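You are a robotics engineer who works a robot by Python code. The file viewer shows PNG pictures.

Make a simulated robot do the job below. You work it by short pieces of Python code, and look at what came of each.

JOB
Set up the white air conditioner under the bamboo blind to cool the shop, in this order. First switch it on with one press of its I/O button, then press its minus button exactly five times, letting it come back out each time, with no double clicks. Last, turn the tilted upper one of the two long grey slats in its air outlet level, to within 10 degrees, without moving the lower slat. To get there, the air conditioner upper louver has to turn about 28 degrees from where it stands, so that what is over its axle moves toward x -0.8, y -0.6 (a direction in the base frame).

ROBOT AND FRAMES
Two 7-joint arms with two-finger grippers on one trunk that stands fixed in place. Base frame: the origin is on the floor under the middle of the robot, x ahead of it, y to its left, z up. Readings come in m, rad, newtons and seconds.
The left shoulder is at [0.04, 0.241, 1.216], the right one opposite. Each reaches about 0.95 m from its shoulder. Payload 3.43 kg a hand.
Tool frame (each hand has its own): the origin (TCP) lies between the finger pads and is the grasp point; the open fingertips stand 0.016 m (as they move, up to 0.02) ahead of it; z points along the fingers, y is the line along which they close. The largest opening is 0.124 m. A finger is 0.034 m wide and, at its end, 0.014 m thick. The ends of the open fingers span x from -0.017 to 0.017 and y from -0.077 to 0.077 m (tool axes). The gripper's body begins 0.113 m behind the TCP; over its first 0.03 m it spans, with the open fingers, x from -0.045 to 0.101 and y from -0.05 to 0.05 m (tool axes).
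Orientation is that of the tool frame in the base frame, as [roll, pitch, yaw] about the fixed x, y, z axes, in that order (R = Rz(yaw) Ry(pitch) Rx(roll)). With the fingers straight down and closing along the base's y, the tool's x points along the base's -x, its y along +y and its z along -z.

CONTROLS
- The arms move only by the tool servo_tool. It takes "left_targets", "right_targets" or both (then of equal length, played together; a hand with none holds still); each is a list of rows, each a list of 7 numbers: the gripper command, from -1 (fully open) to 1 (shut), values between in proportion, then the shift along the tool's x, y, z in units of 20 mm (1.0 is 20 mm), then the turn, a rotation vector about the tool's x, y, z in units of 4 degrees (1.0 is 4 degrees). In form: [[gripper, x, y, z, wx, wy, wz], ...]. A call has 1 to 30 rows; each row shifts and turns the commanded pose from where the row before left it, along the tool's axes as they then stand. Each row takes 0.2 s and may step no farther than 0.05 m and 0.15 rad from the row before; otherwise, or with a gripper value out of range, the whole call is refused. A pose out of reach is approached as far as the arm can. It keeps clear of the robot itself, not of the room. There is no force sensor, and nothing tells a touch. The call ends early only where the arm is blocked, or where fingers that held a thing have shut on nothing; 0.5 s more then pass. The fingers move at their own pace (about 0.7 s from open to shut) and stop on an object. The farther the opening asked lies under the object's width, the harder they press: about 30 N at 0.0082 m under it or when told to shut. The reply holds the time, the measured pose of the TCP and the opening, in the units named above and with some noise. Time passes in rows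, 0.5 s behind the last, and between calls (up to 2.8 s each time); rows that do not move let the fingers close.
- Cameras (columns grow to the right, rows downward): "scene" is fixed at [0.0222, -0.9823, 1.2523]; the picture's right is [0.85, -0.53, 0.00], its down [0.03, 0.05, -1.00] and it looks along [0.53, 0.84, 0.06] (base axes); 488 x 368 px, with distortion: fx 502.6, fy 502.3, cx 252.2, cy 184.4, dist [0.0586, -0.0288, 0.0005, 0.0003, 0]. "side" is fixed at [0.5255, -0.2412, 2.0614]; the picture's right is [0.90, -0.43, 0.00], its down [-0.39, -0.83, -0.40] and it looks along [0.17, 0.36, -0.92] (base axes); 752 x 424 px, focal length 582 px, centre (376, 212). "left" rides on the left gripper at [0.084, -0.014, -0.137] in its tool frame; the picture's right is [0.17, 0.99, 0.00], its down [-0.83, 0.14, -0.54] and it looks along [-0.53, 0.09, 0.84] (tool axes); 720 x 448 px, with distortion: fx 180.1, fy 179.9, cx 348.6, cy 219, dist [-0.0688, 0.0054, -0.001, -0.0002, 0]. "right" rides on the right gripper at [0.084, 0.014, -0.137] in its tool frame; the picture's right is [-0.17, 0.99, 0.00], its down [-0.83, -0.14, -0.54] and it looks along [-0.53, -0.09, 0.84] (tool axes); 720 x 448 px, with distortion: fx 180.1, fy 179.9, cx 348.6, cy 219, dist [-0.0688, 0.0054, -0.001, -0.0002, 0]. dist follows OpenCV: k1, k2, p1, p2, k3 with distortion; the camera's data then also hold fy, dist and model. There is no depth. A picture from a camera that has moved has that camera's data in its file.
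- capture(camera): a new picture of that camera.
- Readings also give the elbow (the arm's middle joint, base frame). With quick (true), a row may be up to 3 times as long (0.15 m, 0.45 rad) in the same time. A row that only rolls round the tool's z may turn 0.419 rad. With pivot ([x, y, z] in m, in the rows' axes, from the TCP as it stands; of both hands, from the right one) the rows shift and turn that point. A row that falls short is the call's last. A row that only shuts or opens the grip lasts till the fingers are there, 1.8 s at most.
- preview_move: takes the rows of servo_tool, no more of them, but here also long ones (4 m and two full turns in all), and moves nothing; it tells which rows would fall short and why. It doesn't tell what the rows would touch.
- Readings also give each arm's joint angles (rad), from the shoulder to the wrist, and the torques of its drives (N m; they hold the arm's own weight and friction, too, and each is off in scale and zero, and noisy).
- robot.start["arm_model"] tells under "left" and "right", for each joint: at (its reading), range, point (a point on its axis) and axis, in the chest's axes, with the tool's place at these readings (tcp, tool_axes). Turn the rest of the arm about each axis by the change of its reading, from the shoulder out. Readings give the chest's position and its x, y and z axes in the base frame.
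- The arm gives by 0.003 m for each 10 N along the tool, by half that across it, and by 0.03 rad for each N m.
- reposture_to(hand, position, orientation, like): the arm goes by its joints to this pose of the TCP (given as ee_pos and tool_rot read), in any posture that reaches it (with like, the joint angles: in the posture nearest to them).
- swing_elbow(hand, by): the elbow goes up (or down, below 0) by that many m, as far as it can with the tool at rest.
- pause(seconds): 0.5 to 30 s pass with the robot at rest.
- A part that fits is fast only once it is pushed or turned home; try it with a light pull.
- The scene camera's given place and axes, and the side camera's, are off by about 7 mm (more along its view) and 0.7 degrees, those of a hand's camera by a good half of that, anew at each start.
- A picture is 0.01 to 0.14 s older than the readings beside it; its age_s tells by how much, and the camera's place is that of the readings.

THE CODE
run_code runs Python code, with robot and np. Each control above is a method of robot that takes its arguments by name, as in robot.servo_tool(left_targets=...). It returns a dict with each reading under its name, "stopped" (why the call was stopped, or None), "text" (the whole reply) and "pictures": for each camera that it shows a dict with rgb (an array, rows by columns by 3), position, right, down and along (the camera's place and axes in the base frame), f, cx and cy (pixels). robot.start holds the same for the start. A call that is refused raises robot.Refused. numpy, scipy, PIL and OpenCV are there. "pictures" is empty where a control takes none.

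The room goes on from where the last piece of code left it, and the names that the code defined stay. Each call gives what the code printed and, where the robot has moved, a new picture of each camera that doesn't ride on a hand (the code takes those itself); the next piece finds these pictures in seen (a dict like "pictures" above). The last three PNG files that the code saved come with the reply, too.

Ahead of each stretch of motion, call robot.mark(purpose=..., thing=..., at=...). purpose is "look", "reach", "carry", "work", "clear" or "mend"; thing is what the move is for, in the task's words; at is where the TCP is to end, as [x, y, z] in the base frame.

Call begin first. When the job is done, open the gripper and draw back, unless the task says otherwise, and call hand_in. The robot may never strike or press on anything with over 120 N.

Request:
begin()

```text
The code runs in /workdir/runs/start0.
time_s: 0.0
left_ee_pos: [0.0613, 0.2536, 0.2863]
left_tool_rot: [3.101, 0.116, 2.817]
left_opening: 0.124
left_joint angles: [-0.3, 0.08, -0.201, 0.62, 0.0, -0.22, 0.0]
left_joint torques: [-2.7, 1.42, 0.1, 1.62, -0.04, 0.1, -0.01]
left_elbow: [-0.0398, 0.2607, 0.8557]
right_ee_pos: [0.3073, -0.1481, 1.3681]
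right_tool_rot: [3.141, 0.0, 3.141]
right_opening: 0.1239
right_joint angles: [2.503, 0.646, -1.508, 1.787, -1.67, 2.541, -2.803]
right_joint torques: [14.84, -3.03, 5.59, -5.29, 0.04, 0.22, 0.01]
right_elbow: [0.2245, -0.4382, 1.4692]
chest position: [0.0007, -0.0005, 1.2158]
chest axes: [[1.0, 0.0, 0.0], [0.0, 1.0, 0.0], [0.0, 0.0, 1.0]]
at 0 s; pictures: scene, side
```

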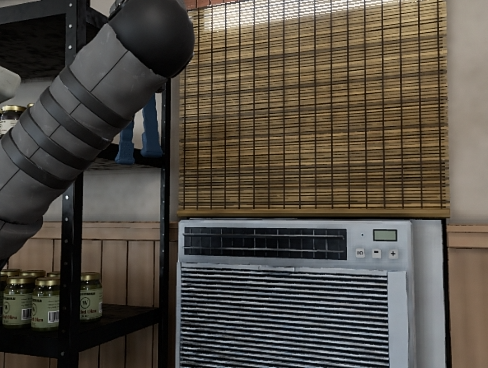

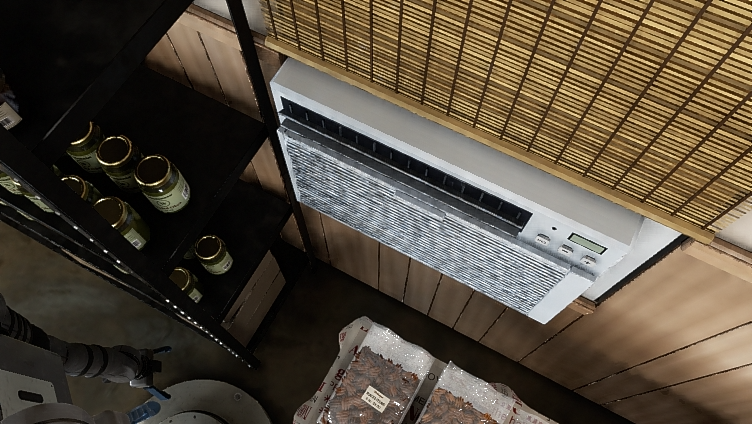

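```python
import cv2, json
from PIL import Image
s=robot.start
print(s.keys())
print(s['text'])
print(s['arm_model'])
for k,p in s['pictures'].items():
    print(k,{a:b for a,b in p.items() if a!='rgb'})
def crop(p,box,sc,name):
    im=Image.fromarray(p['rgb'] if isinstance(p,dict) else p).crop(box)
    im=im.resize((im.width*sc,im.height*sc),Image.BICUBIC); im.save(name)
crop(s['pictures']['scene'],(170,205,430,300),5,'a.png')
crop(s['pictures']['side'],(480,180,660,320),6,'b.png')
r=robot.capture(camera='right')
print(r.keys())
Image.fromarray(r['pictures']['right']['rgb']).save('c.png')
print({a:b for a,b in r['pictures']['right'].items() if a!='rgb'})
```

```text
dict_keys(['stopped', 'text', 'time_s', 'left_ee_pos', 'left_tool_rot', 'left_opening', 'left_joint angles', 'left_joint torques', 'left_elbow', 'right_ee_pos', 'right_tool_rot', 'right_opening', 'right_joint angles', 'right_joint torques', 'right_elbow', 'chest position', 'chest axes', 'pictures', 'arm_model'])
time_s: 0.0
left_ee_pos: [0.0613, 0.2536, 0.2863]
left_tool_rot: [3.101, 0.116, 2.817]
left_opening: 0.124
left_joint angles: [-0.3, 0.08, -0.201, 0.62, 0.0, -0.22, 0.0]
left_joint torques: [-2.7, 1.42, 0.1, 1.62, -0.04, 0.1, -0.01]
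left_elbow: [-0.0398, 0.2607, 0.8557]
right_ee_pos: [0.3073, -0.1481, 1.3681]
right_tool_rot: [3.141, 0.0, 3.141]
right_opening: 0.1239
right_joint angles: [2.503, 0.646, -1.508, 1.787, -1.67, 2.541, -2.803]
right_joint torques: [14.84, -3.03, 5.59, -5.29, 0.04, 0.22, 0.01]
right_elbow: [0.2245, -0.4382, 1.4692]
chest position: [0.0007, -0.0005, 1.2158]
chest axes: [[1.0, 0.0, 0.0], [0.0, 1.0, 0.0], [0.0, 0.0, 1.0]]
{'left': {'at': [-0.30002, 0.07994, -0.20001, 0.61994, 0.0, -0.22009, 0.0], 'range': [[-1.15192, 2.96706], [-0.40143, 2.56563], [-2.56563, 2.56563], [0.03491, 2.51327], [-2.86234, 2.86234], [-2.86234, 2.86234], [-3.00197, 3.00197]], 'point': [[0.04, 0.1683, 0.0], [0.04, 0.2412, 0.0], [0.0076, 0.25, -0.1046], [-0.0388, 0.2643, -0.3583], [-0.0357, 0.2654, -0.4692], [0.0325, 0.2541, -0.6846], [0.0393, 0.2541, -0.7392]], 'axis': [[0.0, -1.0, 0.0], [0.9553, 0.0, -0.2955], [0.2946, -0.0798, 0.9523], [-0.2129, -0.9769, -0.016], [-0.3016, 0.0501, 0.9521], [-0.3352, -0.8209, 0.4624], [-0.1227, -0.0002, 0.9924]], 'slides': [False, False, False, False, False, False, False], 'tcp': [0.0626, 0.2541, -0.9278], 'tool_axes': [[-0.9407, 0.3187, -0.1162], [0.3163, 0.9479, 0.0393], [0.1227, 0.0002, -0.9924]]}, 'right': {'at': [2.50333, 0.64577, -1.50831, 1.78669, -1.66976, 2.5419, -2.80248], 'range': [[-1.15192, 2.96706], [-0.40143, 2.56563], [-2.56563, 2.56563], [0.03491, 2.51327], [-2.86234, 2.86234], [-2.86234, 2.86234], [-3.00197, 3.00197]], 'point': [[0.04, -0.1684, 0.0], [0.04, -0.2413, 0.0], [0.0923, -0.3074, 0.0705], [0.2239, -0.4368, 0.2512], [0.2616, -0.3532, 0.3136], [0.3066, -0.1479, 0.3973], [0.3066, -0.1478, 0.3423]], 'axis': [[0.0, -1.0, 0.0], [0.8031, 0.0, -0.5958], [0.4759, -0.6018, 0.6414], [-0.8239, -0.0498, 0.5645], [0.1987, 0.9075, 0.3701], [-0.2874, 0.8176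, -0.499], [-0.0001, 0.0014, -1.0]], 'slides': [False, False, False, False, False, False, False], 'tcp': [0.3066, -0.1475, 0.1523], 'tool_axes': [[-1.0, 0.0008, 0.0001], [0.0008, 1.0, 0.0014], [-0.0001, 0.0014, -1.0]]}}
scene {'position': array([ 0.0222, -0.9823,  1.2523]), 'right': array([ 0.8451, -0.5346,  0.    ]), 'down': array([ 0.0314,  0.0497, -0.9983]), 'along': array([0.5337, 0.8436, 0.0588]), 'f': 502.6, 'cx': 252.2, 'cy': 184.4, 'fy': 502.3, 'dist': array([ 0.0586, -0.0288,  0.0005,  0.0003,  0.    ]), 'model': 'radial', 'age_s': 0.025}
right {'position': array([ 0.2225, -0.1337,  1.505 ]), 'right': array([0.1663, 0.986 , 0.0023]), 'down': array([ 0.83  , -0.1412,  0.5397]), 'along': array([ 0.5325, -0.0879, -0.8419]), 'f': 180.1, 'cx': 348.6, 'cy': 219.0, 'fy': 179.9, 'dist': array([-0.0688,  0.0054, -0.001 , -0.0002,  0.    ]), 'model': 'radial', 'age_s': 0.043}
left {'position': array([-0.0361,  0.2678,  0.4134]), 'right': array([0.1564, 0.9875, 0.0203]), 'down': array([ 0.759 , -0.1332,  0.6374]), 'along': array([ 0.6321, -0.0843, -0.7703]), 'f': 180.1, 'cx': 348.6, 'cy': 219.0, 'fy': 179.9, 'dist': array([-0.0688,  0.0054, -0.001 , -0.0002,  0.    ]), 'model': 'radial', 'age_s': 0.021}
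side {'position': array([ 0.5255, -0.2412,  2.0614]), 'right': array([ 0.9034, -0.4287,  0.    ]), 'down': array([-0.3926, -0.8272, -0.402 ]), 'along': array([ 0.1724,  0.3632, -0.9156]), 'f': 582.5, 'cx': 376.0, 'cy': 212.0, 'age_s': 0.021}
dict_keys(['stopped', 'text', 'taken', 'pictures'])
{'position': array([ 0.2225, -0.1337,  1.505 ]), 'right': array([0.1663, 0.986 , 0.0023]), 'down': array([ 0.83  , -0.1412,  0.5397]), 'along': array([ 0.5325, -0.0879, -0.8419]), 'f': 180.1, 'cx': 348.6, 'cy': 219.0, 'fy': 179.9, 'dist': array([-0.0688,  0.0054, -0.001 , -0.0002,  0.    ]), 'model': 'radial', 'age_s': 0.043}
at 0 s; pictures: a.png, b.png, c.png
```

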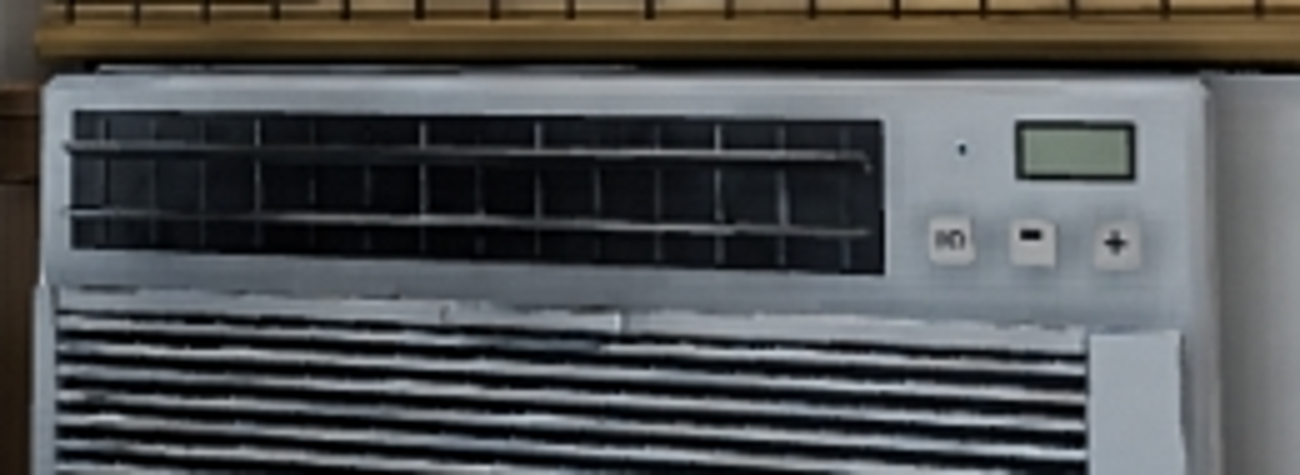

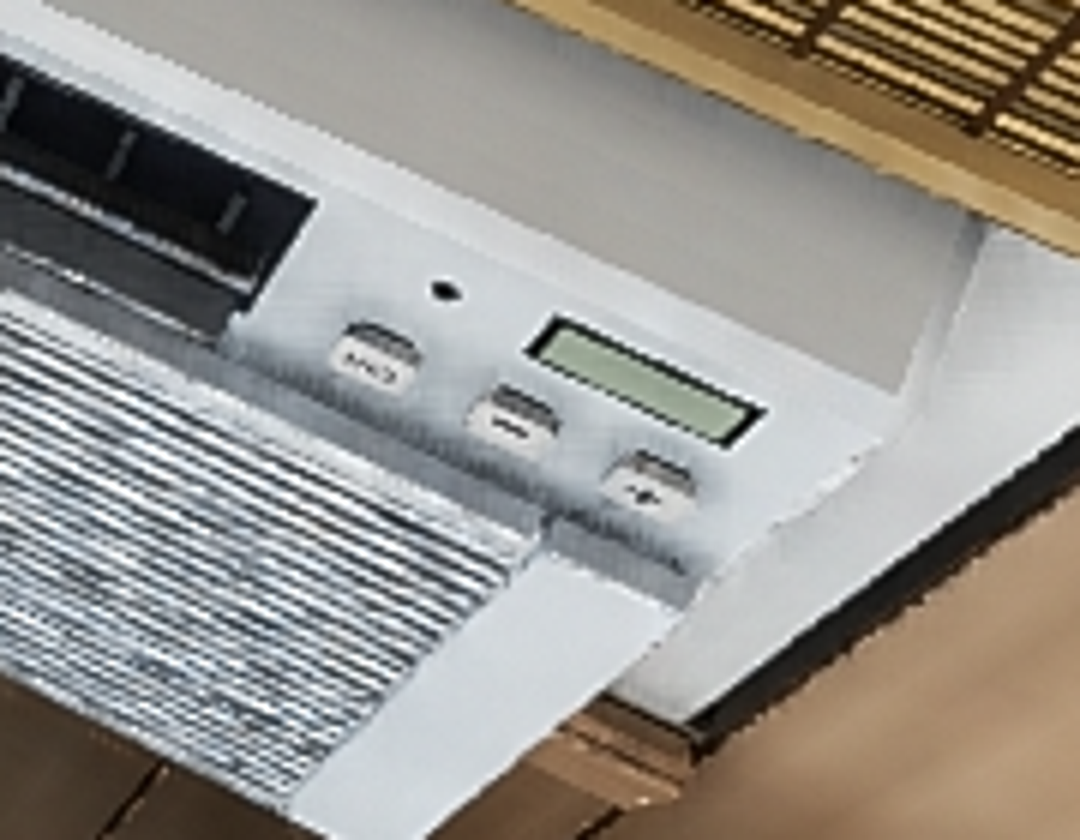

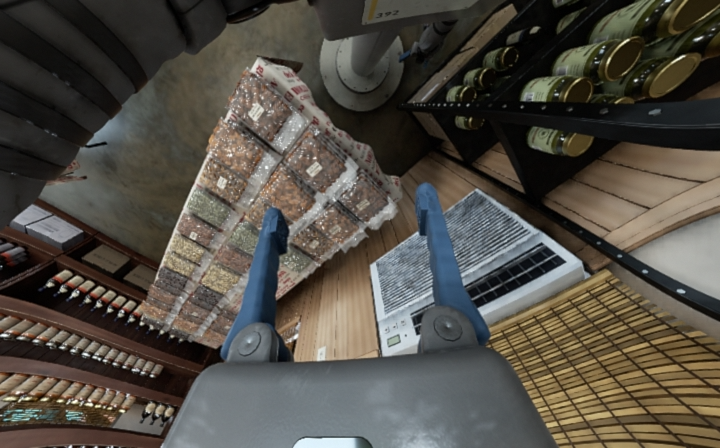

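```python
from scipy.spatial.transform import Rotation as Ro
np.set_printoptions(precision=4,suppress=True)
def KD(p):
    return np.array([[p['f'],0,p['cx']],[0,p.get('fy',p['f']),p['cy']],[0,0,1.]]), np.array(p.get('dist',np.zeros(5)),float)
def ray(p,uv):
    K,D=KD(p)
    x,y=cv2.undistortPointsIter(np.array([[uv]],float),K,D,None,None,(3,100,1e-10))[0,0]
    d=x*p['right']+y*p['down']+p['along']; return np.array(p['position']),d/np.linalg.norm(d)
def proj(p,P):
    K,D=KD(p); P=np.atleast_2d(P)-p['position']
    c=np.stack([P@p['right'],P@p['down'],P@p['along']],1)
    return cv2.projectPoints(c,np.zeros(3),np.zeros(3),K,D)[0][:,0]
def tri(obs):
    A=np.zeros((3,3));b=np.zeros(3);rs=[ray(p,uv) for p,uv in obs]
    for o,d in rs:
        M=np.eye(3)-np.outer(d,d);A+=M;b+=M@o
    P=np.linalg.solve(A,b)
    return P,[round(float(np.linalg.norm(np.cross(P-o,d))),4) for o,d in rs]
def un(X,Y,x0,y0,sc): return (x0+(X+.5)/sc-.5,y0+(Y+.5)/sc-.5)
sc0,sd0=s['pictures']['scene'],s['pictures']['side']
pts={'io':((951,240),(370,366)),'minus':((1031,242),(510,428)),'plus':((1116,244),(645,494)),'led':((962,149),(445,290)),
'dispTL':((1016,120),(556,314)),'dispBR':((1137,181),(730,447)),'outTR':((884,120),(319,202)),'grilleTR':((1088,333),(545,550))}
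W={}
for k,(a,b) in pts.items():
    W[k],e=tri([(sc0,un(*a,170,205,5)),(sd0,un(*b,480,180,6))]);print(k,W[k],e)
crop(sd0,(260,60,380,180),8,'a.png')
crop(sd0,(450,170,560,260),9,'b.png')
crop(r['pictures']['right'],(360,180,600,370),5,'c.png')
```

```text
io [ 0.9257 -0.0494  1.1553] [0.0046, 0.0046]
minus [ 0.95   -0.081   1.1556] [0.0037, 0.0037]
plus [ 0.9732 -0.1135  1.1557] [0.0043, 0.0043]
led [ 0.9352 -0.049   1.2005] [0.0042, 0.0042]
dispTL [ 0.9508 -0.0706  1.2153] [0.0044, 0.0044]
dispBR [ 0.9858 -0.1164  1.1861] [0.0041, 0.0041]
outTR [ 0.9123 -0.0167  1.2146] [0.0046, 0.0046]
grilleTR [ 0.9585 -0.1089  1.1133] [0.0036, 0.0036]
at 0 s; pictures: a.png, b.png, c.png
```

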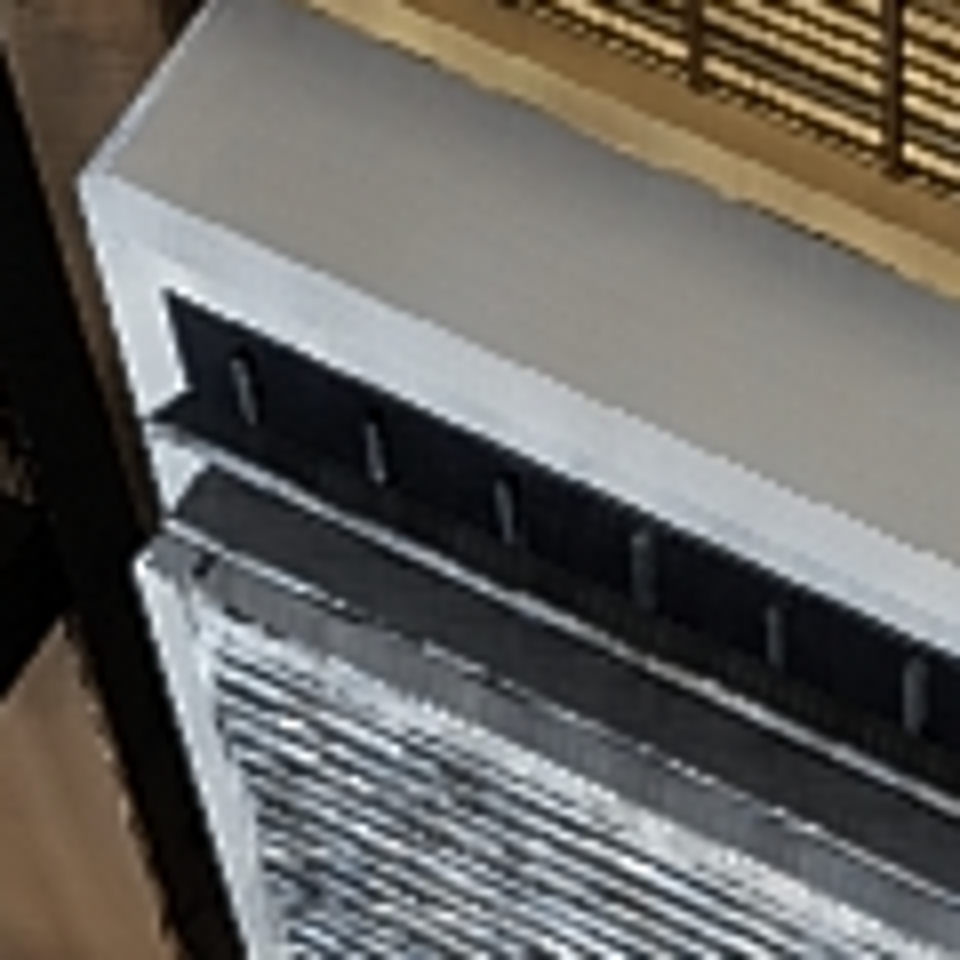

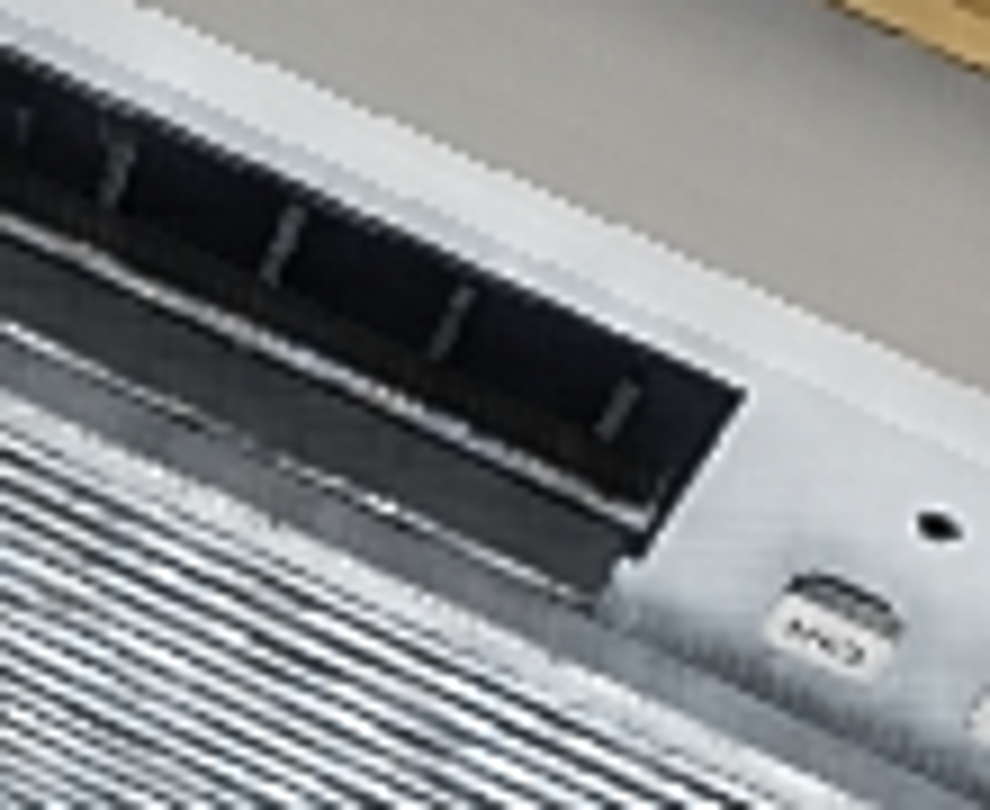

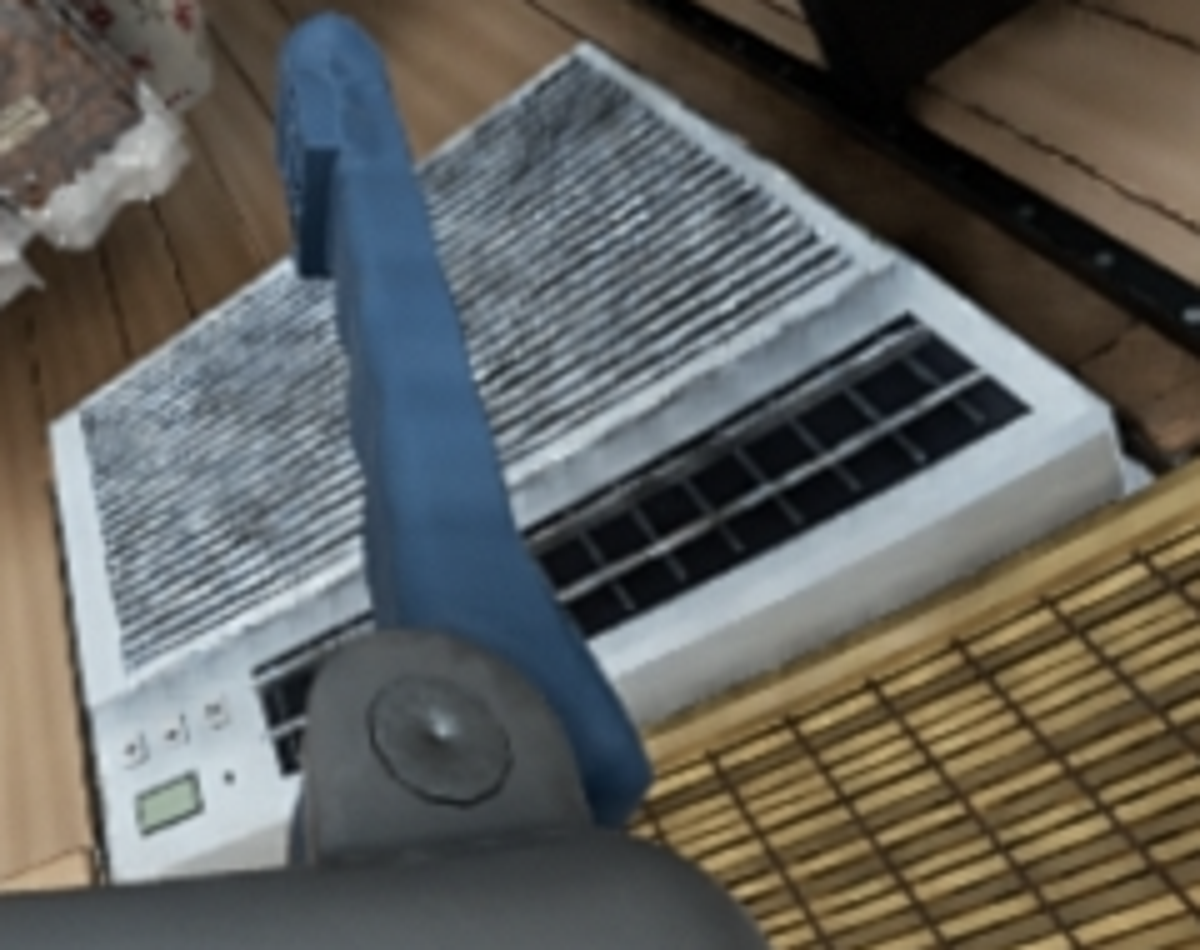

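```python
h0=r['pictures']['right']
A=lambda X,Y:(sc0,un(X,Y,170,205,5))
B1=lambda X,Y:(sd0,un(X,Y,260,60,8))
B2=lambda X,Y:(sd0,un(X,Y,450,170,9))
B0=lambda X,Y:(sd0,un(X,Y,480,180,6))
H=lambda X,Y:(h0,un(X,Y,360,180,5))
obs={'outTL':[A(73,110),B1(164,288),H(1033,410)],
'upL':[A(66,147),B1(146,424)],'loL':[A(64,213),B1(166,523)],
'upR':[A(865,157),B2(645,524)],'loR':[A(866,233),B2(592,606)],
'io':[A(951,240),B0(370,366),H(216,712)],'minus':[A(1031,242),B0(510,428),H(173,733)],'plus':[A(1116,244),B0(645,494),H(132,748)],'led':[A(962,149),B0(445,290),H(229,777)],
'outTR':[A(884,120),B0(319,202),H(283,775)]}
for k,o in obs.items():
    W[k],e=tri(o[:2]);print(k,W[k],e,tri(o))
u=W['outTR']-W['outTL'];u[2]=0;u/=np.linalg.norm(u);n=np.array([-u[1],u[0],0]);print(u,n,np.degrees(np.arctan2(n[1],n[0])))
O=W['outTR'].copy()
for k,P in W.items(): print(k,np.array([(P-O)@u,(P-O)@n,P[2]]))
```

```text
outTL [0.6333 0.3617 1.2169] [0.0052, 0.0052] (array([0.6323, 0.366 , 1.2167]), [0.0079, 0.0036, 0.0056])
upL [0.6199 0.3442 1.1967] [0.0063, 0.0063] (array([0.6199, 0.3442, 1.1967]), [0.0063, 0.0063])
loL [0.6183 0.3428 1.1594] [0.0065, 0.0065] (array([0.6183, 0.3428, 1.1594]), [0.0065, 0.0065])
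upR [ 0.8905 -0.0259  1.1966] [0.0048, 0.0048] (array([ 0.8905, -0.0259,  1.1966]), [0.0048, 0.0048])
loR [ 0.8894 -0.0265  1.1587] [0.0052, 0.0052] (array([ 0.8894, -0.0265,  1.1587]), [0.0052, 0.0052])
io [ 0.9257 -0.0494  1.1553] [0.0046, 0.0046] (array([ 0.9269, -0.0476,  1.158 ]), [0.0053, 0.0056, 0.0051])
minus [ 0.95   -0.081   1.1556] [0.0037, 0.0037] (array([ 0.9509, -0.0798,  1.1586]), [0.0045, 0.0048, 0.005])
plus [ 0.9732 -0.1135  1.1557] [0.0043, 0.0043] (array([ 0.9741, -0.1121,  1.1576]), [0.0047, 0.0049, 0.0038])
led [ 0.9352 -0.049   1.2005] [0.0042, 0.0042] (array([ 0.9359, -0.0477,  1.2026]), [0.0048, 0.0048, 0.0039])
outTR [ 0.9123 -0.0167  1.2146] [0.0046, 0.0046] (array([ 0.9133, -0.0146,  1.2158]), [0.0054, 0.0048, 0.0036])
[ 0.5935 -0.8048  0.    ] [0.8048 0.5935 0.    ] 36.40463844222731
io [ 0.0343 -0.0086  1.1553]
minus [ 0.0741 -0.0079  1.1556]
plus [ 0.114  -0.0085  1.1557]
led [ 0.0395 -0.0008  1.2005]
dispTL [ 0.0662 -0.001   1.2153]
dispBR [0.1238 0.     1.1861]
outTR [0.     0.     1.2146]
grilleTR [ 0.1016 -0.0175  1.1133]
outTL [-0.4702 -0.      1.2169]
upL [-0.464  -0.0211  1.1967]
loL [-0.4639 -0.0232  1.1594]
upR [-0.0056 -0.023   1.1966]
loR [-0.0058 -0.0243  1.1587]
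at 0 s; pictures: none, as the robot has not moved
```

```python
Z=np.array([0,0,1.])
def Rm(rpy): return Ro.from_euler('xyz',rpy).as_matrix()
def toolR(head,pitch=0,roll=0):
    # roll 0: tool x down ; pitch>0 : fingers point down
    h=np.radians(head);p=np.radians(pitch)
    z=np.array([np.cos(h)*np.cos(p),np.sin(h)*np.cos(p),-np.sin(p)]);y=np.array([-np.sin(h),np.cos(h),0]);x=np.cross(y,z)
    return np.stack([x,y,z],1)@Ro.from_euler('z',roll,degrees=True).as_matrix()
def rows_from(p0,R0,poses,g):
    rows=[]
    for i,(p,R) in enumerate(poses):
        gi=g[i] if hasattr(g,'__len__') else g
        rows.append([float(gi),*map(float,R0.T@(p-p0)/0.02),*map(float,np.degrees(Ro.from_matrix(R0.T@R).as_rotvec())/4)])
        p0,R0=p,R
    return rows
def interp(p0,R0,p1,R1,N,ease=True):
    rv=Ro.from_matrix(R0.T@R1).as_rotvec();out=[]
    for i in range(1,N+1):
        t=i/N
        if ease: t=0.5*t+0.5*(3*t*t-2*t**3)
        out.append((p0+(p1-p0)*t,R0@Ro.from_rotvec(rv*t).as_matrix()))
    return out
p0=np.array(s['right_ee_pos']);R0=Rm(s['right_tool_rot'])
for head in (36,28,22):
  for roll in (0,90,-90,179):
    R1=toolR(head,0,roll);pe=W['minus']-0.018*R1[:,2]+0.008*n;pp=W['io']-0.018*R1[:,2]-0.07*n
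    rows=rows_from(p0,R0,interp(p0,R0,pp,R1,26)+interp(pp,R1,pe,R1,3),1)
    try: t=robot.preview_move(right_targets=rows)['text']
    except robot.Refused as e: t=str(e)
    print(head,roll,R1[:,0],round(np.degrees(np.linalg.norm(Ro.from_matrix(R0.T@R1).as_rotvec()))),t)
crop(sc0,(100,80,180,180),8,'a.png')
crop(h0,(200,170,520,380),4,'b.png')
```

```text
36 0 [ 0.  0. -1.] 95 right hand would fall short: row 29 (row 29: the arm is stretched; short by 0.004 m and 0.0 rad; no clear posture reaches the last pose from here)
36 90 [-0.5878  0.809  -0.    ] 102 right hand would fall short: row 29 (row 29: joint 7 at its end (1 is at the shoulder); short by 0.011 m and 0.0 rad; no clear posture reaches the last pose from here)
36 -90 [ 0.5878 -0.809  -0.    ] 143 right hand would fall short: row 19, 20, 21, 22, 23, 24, 25, 26 (row 19: joint 5, 7 at its end (1 is at the shoulder); short by 0.017 m and 0.07 rad; no clear posture reaches the last pose from here)
36 179 [-0.0103  0.0141  0.9998] 154 right hand would fall short: row 29 (row 29: the arm is stretched; short by 0.004 m and 0.0 rad; no clear posture reaches the last pose from here)
28 0 [ 0.  0. -1.] 93 every row is in reach
28 90 [-0.4695  0.8829 -0.    ] 105 every row is in reach
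28 -90 [ 0.4695 -0.8829 -0.    ] 137 right hand would fall short: row 19, 20, 21, 22, 23, 24, 25, 26 (row 19: joint 5 at its end (1 is at the shoulder); short by 0.017 m and 0.07 rad; another posture of the arm reaches the last pose)
28 179 [-0.0082  0.0154  0.9998] 160 every row is in reach
22 0 [ 0.  0. -1.] 92 right hand would fall short: row 21, 22, 23, 24, 25, 26 (row 21: joint 5 at its end (1 is at the shoulder); short by 0.012 m and 0.035 rad; another posture of the arm reaches the last pose)
22 90 [-0.3746  0.9272 -0.    ] 108 every row is in reach
22 -90 [ 0.3746 -0.9272 -0.    ] 133 right hand would fall short: row 19, 20, 21, 22, 23, 24, 25, 26 (row 19: joint 3, 5 at its end (1 is at the shoulder); short by 0.006 m and 0.017 rad; another posture of the arm reaches the last pose)
22 179 [-0.0065  0.0162  0.9998] 164 every row is in reach
at 0 s; pictures: scene, side, a.png, b.png
```

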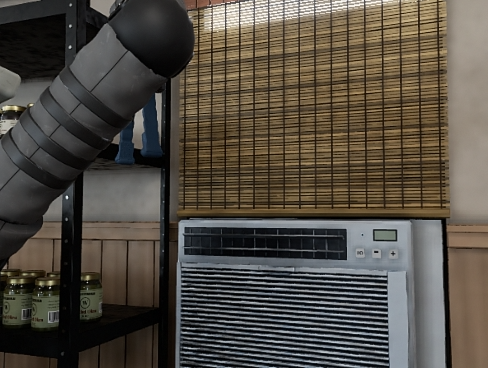

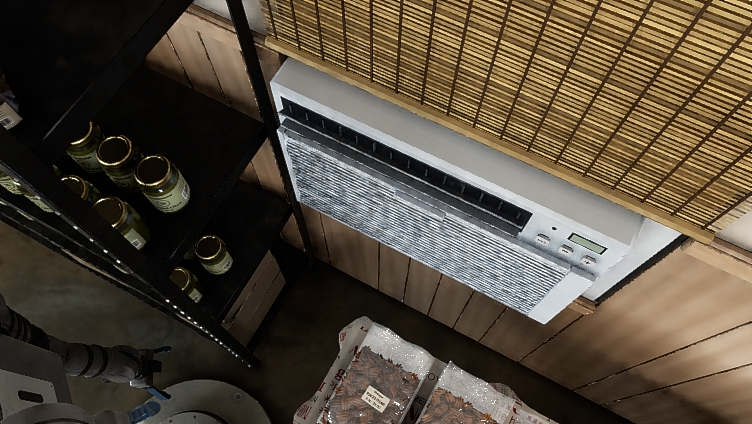

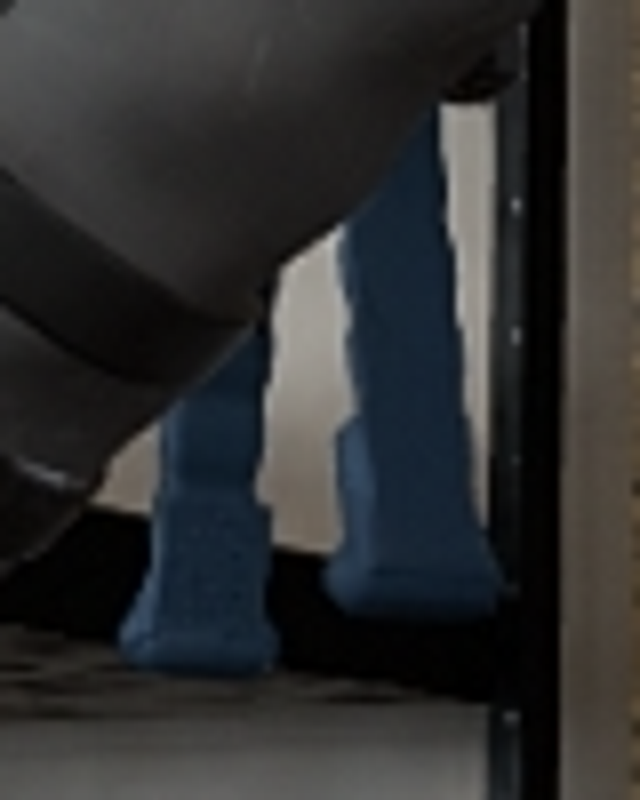

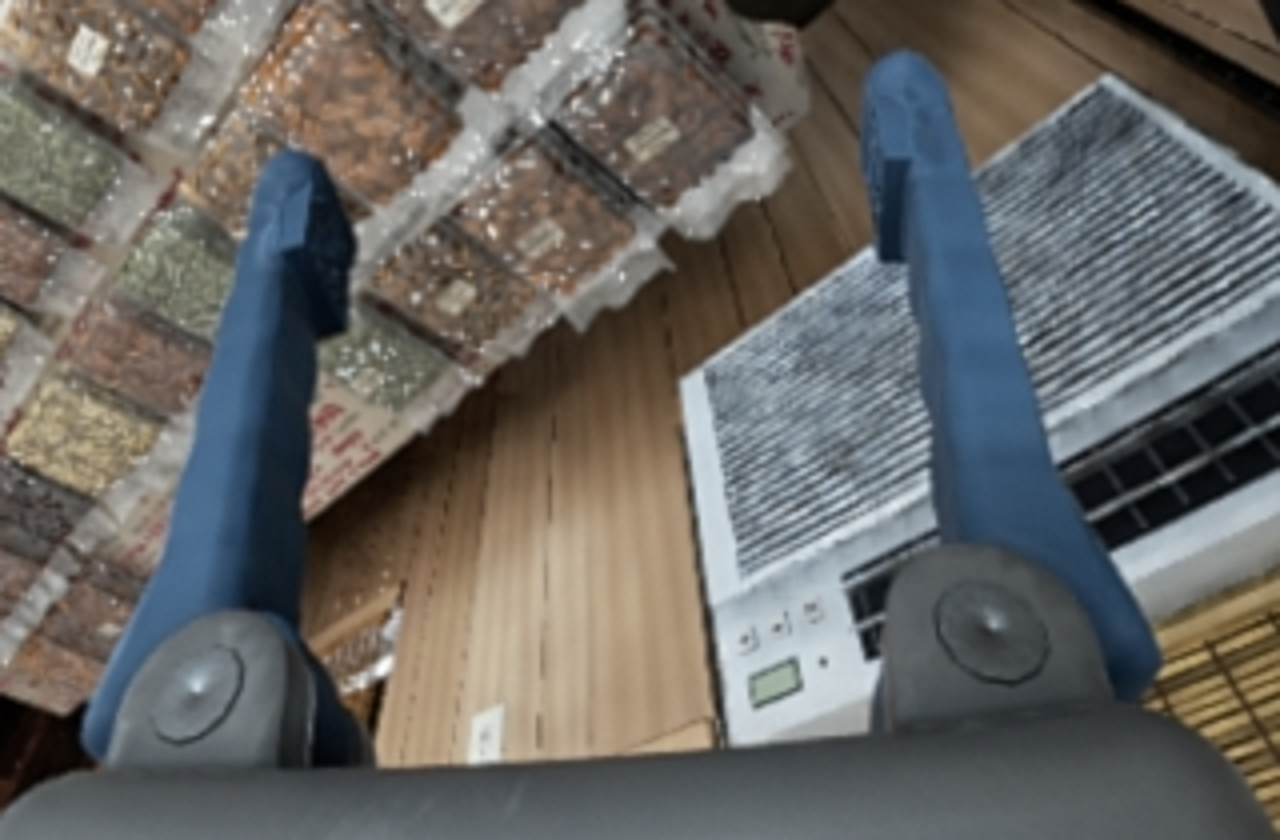

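```python
from scipy.optimize import least_squares
am=s['arm_model']['right'];C=np.array(s['chest position']);lim=np.array(am['range'])
def fk(q):
    R=np.eye(3);t=np.zeros(3);js=[]
    for i in range(7):
        a=np.array(am['axis'][i]);a=a/np.linalg.norm(a);p=np.array(am['point'][i]);js.append(R@p+t+C)
        Ri=Ro.from_rotvec(a*(q[i]-am['at'][i])).as_matrix();t=R@(p-Ri@p)+t;R=R@Ri
    return R@np.array(am['tcp'])+t+C,R@np.array(am['tool_axes']).T,js
def ik(p,R,q0):
    def f(q):
        a,b,_=fk(q);return np.r_[(a-p)*10,Ro.from_matrix(R.T@b).as_rotvec()*3,0.01*(q-q0)]
    o=least_squares(f,np.clip(q0,lim[:,0]+1e-3,lim[:,1]-1e-3),bounds=(lim[:,0],lim[:,1]));return o.x,np.linalg.norm(o.fun[:6])
for head,pitch,roll in ((30,0,90),(30,0,179)):
    R1=toolR(head,pitch,roll);tz=0.018*R1[:,2]
    way=[W['io']-tz-0.07*n,W['io']-tz+0.008*n,W['io']-tz-0.015*n,W['minus']-tz-0.015*n,W['minus']-tz+0.008*n,W['upR']-0.05*u-tz-0.02*n+0.025*Z,W['upR']-0.05*u-tz+0.012*n]
    P=interp(p0,R0,way[0],R1,22)+[(w,R1) for w in way[1:]]
    pv=robot.preview_move(right_targets=rows_from(p0,R0,P,1));print(pv.keys(),pv['text'])
    q=np.array(am['at'])
    for i,(p,R) in enumerate(P):
        q,e=ik(p,R,q)
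        if i%4==1 or i>20: print(i,q.round(2),round(e,3),fk(q)[2][3].round(2))
```

```text
dict_keys(['stopped', 'text', 'every row is in reach', 'pictures']) every row is in reach
1 [ 2.42  0.68 -1.46  1.8  -1.68  2.42 -2.69] 0.0 [ 0.24 -0.45  1.45]
5 [ 2.18  0.78 -1.36  1.83 -1.73  2.06 -2.42] 0.0 [ 0.27 -0.48  1.38]
9 [ 1.87  0.86 -1.26  1.85 -1.83  1.58 -2.14] 0.0 [ 0.29 -0.5   1.3 ]
13 [ 1.54  0.84 -1.17  1.78 -2.02  1.04 -1.83] 0.0 [ 0.31 -0.49  1.22]
17 [ 1.26  0.67 -1.05  1.54 -2.28  0.61 -1.55] 0.0 [ 0.34 -0.45  1.14]
21 [ 1.12  0.45 -0.9   1.25 -2.42  0.31 -1.44] 0.0 [ 0.36 -0.38  1.08]
22 [ 1.43  0.27 -1.44  0.79 -2.2  -0.04 -1.08] 0.0 [ 0.4  -0.31  1.17]
23 [ 1.34  0.35 -1.25  0.95 -2.36  0.08 -1.14] 0.0 [ 0.39 -0.34  1.14]
24 [ 1.5   0.33 -1.61  0.76 -2.3  -0.16 -0.77] 0.0 [ 0.4  -0.33  1.19]
25 [ 1.53  0.19 -1.78  0.52 -2.32 -0.28 -0.53] 0.0 [ 0.41 -0.28  1.2 ]
26 [ 1.24  0.35 -0.99  1.34 -2.86  0.53 -1.04] 0.001 [ 0.38 -0.34  1.12]
27 [ 1.24  0.26 -1.    1.18 -2.85  0.43 -1.04] 0.0 [ 0.39 -0.31  1.11]
dict_keys(['stopped', 'text', 'every row is in reach', 'pictures']) every row is in reach
1 [ 2.39  0.68 -1.46  1.76 -1.64  2.44 -2.65] 0.0 [ 0.24 -0.45  1.44]
5 [ 2.1   0.79 -1.34  1.69 -1.56  2.08 -2.25] 0.0 [ 0.28 -0.48  1.36]
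9 [ 1.75  0.87 -1.21  1.63 -1.45  1.55 -1.81] 0.0 [ 0.29 -0.5   1.27]
13 [ 1.43  0.84 -1.1   1.58 -1.4   0.94 -1.33] 0.0 [ 0.31 -0.5   1.19]
17 [ 1.28  0.7  -1.12  1.45 -1.63  0.4  -0.66] 0.0 [ 0.33 -0.46  1.14]
21 [ 1.07  0.41 -0.79  1.25 -2.37  0.37 -0.04] 0.0 [ 0.35 -0.37  1.07]
22 [ 1.2   0.15 -0.73  0.79 -1.87  0.3  -0.68] 0.0 [ 0.39 -0.28  1.11]
23 [ 1.13  0.21 -0.68  0.95 -2.11  0.36 -0.48] 0.0 [ 0.38 -0.3   1.08]
24 [ 1.17  0.16 -0.55  0.76 -1.8   0.43 -0.95] 0.0 [ 0.39 -0.29  1.1 ]
25 [ 1.26  0.06 -0.43  0.52 -1.66  0.45 -1.27] 0.0 [ 0.4  -0.25  1.13]
26 [ 0.95 -0.08 -0.22  1.34 -2.86  0.85 -0.49] 0.0 [ 0.36 -0.21  1.03]
27 [ 0.98 -0.12 -0.22  1.18 -2.79  0.72 -0.53] 0.0 [ 0.36 -0.19  1.04]
at 0 s; pictures: scene, side
```

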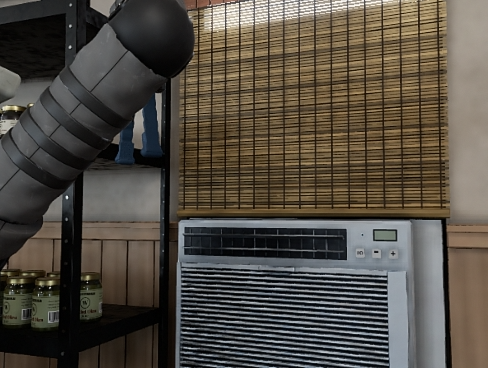

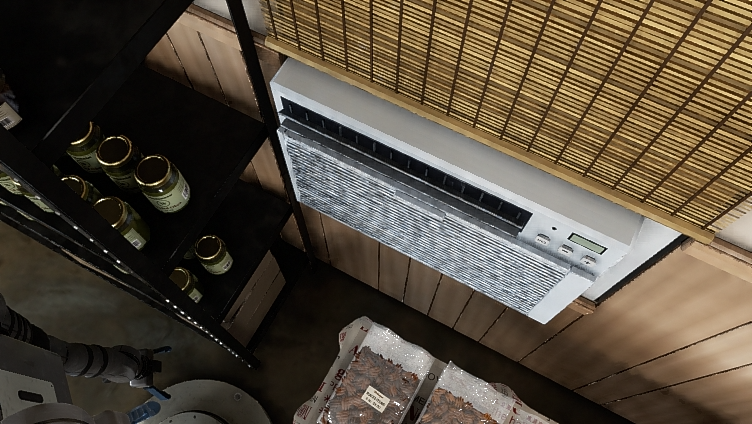

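```python
def avg(cam,N=6):
    ps=[robot.capture(camera=cam)['pictures'][cam] for _ in range(N)]
    p=dict(ps[0]);p['rgb']=np.mean([x['rgb'].astype(float) for x in ps],0).round().astype(np.uint8)
    for k in ('position','right','down','along'): p[k]=np.mean([x[k] for x in ps],0)
    return p
SC0=avg('scene');SD0=avg('side')
R1=toolR(29,4,90);tz=0.018*R1[:,2]
IO=np.array([0.9269,-0.0476,1.157])
way=[IO-tz-0.07*n,IO-tz+0.008*n,IO-tz-0.015*n,IO+0.04*u-tz-0.015*n,IO+0.04*u-tz+0.012*n,W['upR']-0.05*u-tz-0.02*n+0.025*Z,W['upR']-0.05*u-tz+0.012*n]
P=interp(p0,R0,way[0],R1,19)
pv=robot.preview_move(right_targets=rows_from(p0,R0,P+[(w,R1) for w in way[1:]],1));print(pv['text'])
if 'every row' in pv['text']:
    robot.mark(purpose='reach',thing='I/O button',at=list(map(float,way[0])))
    res=robot.servo_tool(right_targets=rows_from(p0,R0,P,1));print(res['text'],way[0])
    cp,cR=way[0].copy(),R1.copy()
    H1=avg('right');Image.fromarray(H1['rgb']).save('a.png');crop(H1,(240,90,480,290),5,'b.png')
```

```text
every row is in reach
time_s: 4.3
left_ee_pos: [0.0613, 0.2535, 0.2863]
left_tool_rot: [3.101, 0.116, 2.817]
left_opening: 0.124
left_joint angles: [-0.3, 0.08, -0.199, 0.62, 0.0, -0.22, 0.0]
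left_joint torques: [-2.62, 1.6, -0.23, 1.58, 0.0, 0.18, -0.01]
left_elbow: [-0.0398, 0.2607, 0.8557]
right_ee_pos: [0.8535, -0.098, 1.1581]
right_tool_rot: [1.645, -0.002, 2.077]
right_opening: 0.0
right_joint angles: [1.176, 0.466, -0.962, 1.26, -2.487, 0.415, -1.351]
right_joint torques: [30.62, -0.04, 7.98, 4.27, -0.03, -0.83, 0.03]
right_elbow: [0.3605, -0.3839, 1.1024]
right joints allow a turn about the tool's z of: [5.585, -2.443]
chest position: [0.0007, -0.0006, 1.2158]
chest axes: [[1.0, -0.0001, 0.0], [0.0001, 1.0, 0.0001], [0.0, -0.0001, 1.0]] [ 0.8549 -0.0978  1.1583]
at 4 s; pictures: scene, side, a.png, b.png
```

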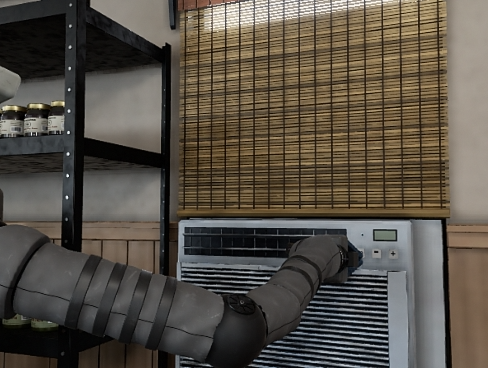

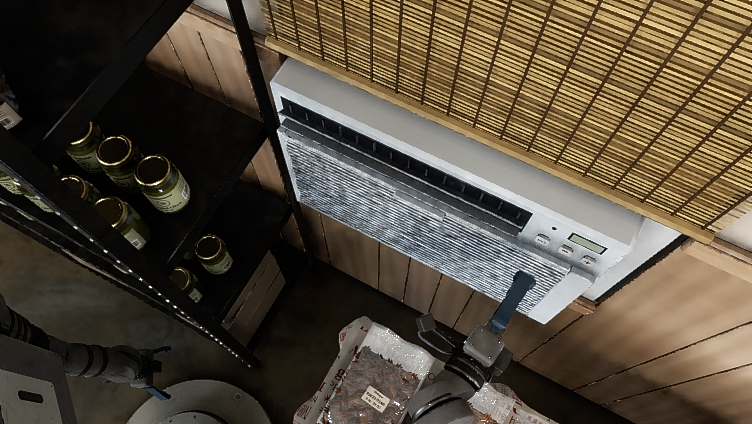

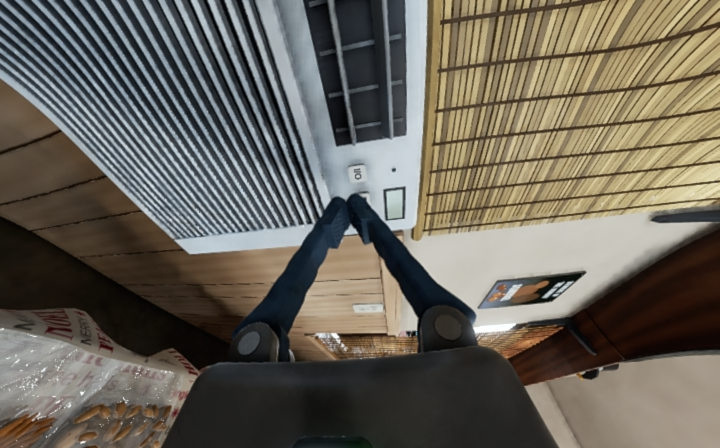

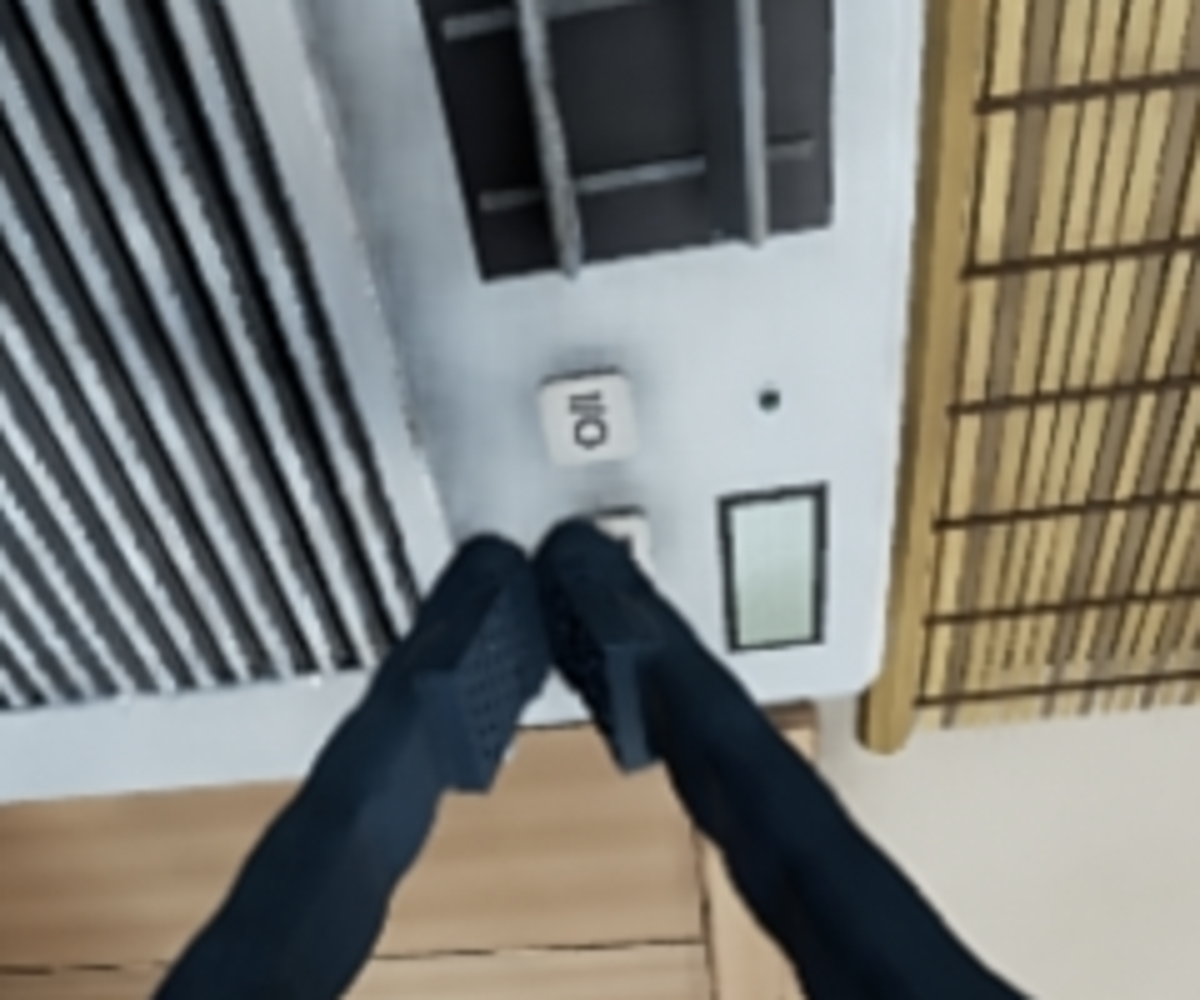

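```python
SD1=avg('side');SC1=avg('scene')
def pose(res): return np.array(res['right_ee_pos']),Rm(res['right_tool_rot'])
p1,Rr1=pose(res)
print('cam',H1['position'],p1+Rr1@[0.084,0.014,-0.137])
G=lambda X,Y:(H1,un(X,Y,240,90,5))
for k,o in {'io':G(589,419),'led':G(769,399),'outTR':G(833,226)}.items():
    obs[k]=obs[k][:3]+[o];print(k,tri(obs[k]),tri([obs[k][1],o]))
def overlay(p,box,sc,name,Ps):
    im=np.array(Image.fromarray(p['rgb']).crop(box).resize(((box[2]-box[0])*sc,(box[3]-box[1])*sc),Image.BICUBIC))
    im=(255*(im/255.)**0.7).astype(np.uint8)
    for q in proj(p,np.array(Ps)):
        cv2.circle(im,(int(round((q[0]-box[0]+.5)*sc-.5)),int(round((q[1]-box[1]+.5)*sc-.5))),3,(255,0,0),-1)
    Image.fromarray(im).save(name)
T=[p1+Rr1@np.array([x,0,z]) for x in(-.017,0,.017) for z in (-.113,0,0.01,0.02)]
overlay(SD1,(460,210,610,370),7,'a.png',T+[IO])
overlay(H1,(300,150,400,260),10,'b.png',T+[IO])
crop(H1,(290,0,430,160),7,'c.png')
```

```text
cam [ 0.6939 -0.0906  1.1818] [ 0.6942 -0.0903  1.1824]
io (array([ 0.9256, -0.0483,  1.1604]), [0.0069, 0.0053, 0.0041, 0.0035]) (array([ 0.9181, -0.0492,  1.1646]), [0.0007, 0.0007])
led (array([ 0.9337, -0.0485,  1.2056]), [0.0071, 0.0041, 0.0028, 0.0044]) (array([ 0.9277, -0.0488,  1.2094]), [0.0005, 0.0005])
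outTR (array([ 0.9099, -0.016 ,  1.2199]), [0.0083, 0.0035, 0.0034, 0.0058]) (array([ 0.9042, -0.0168,  1.2246]), [0.0003, 0.0003])
at 4 s; pictures: a.png, b.png, c.png
```

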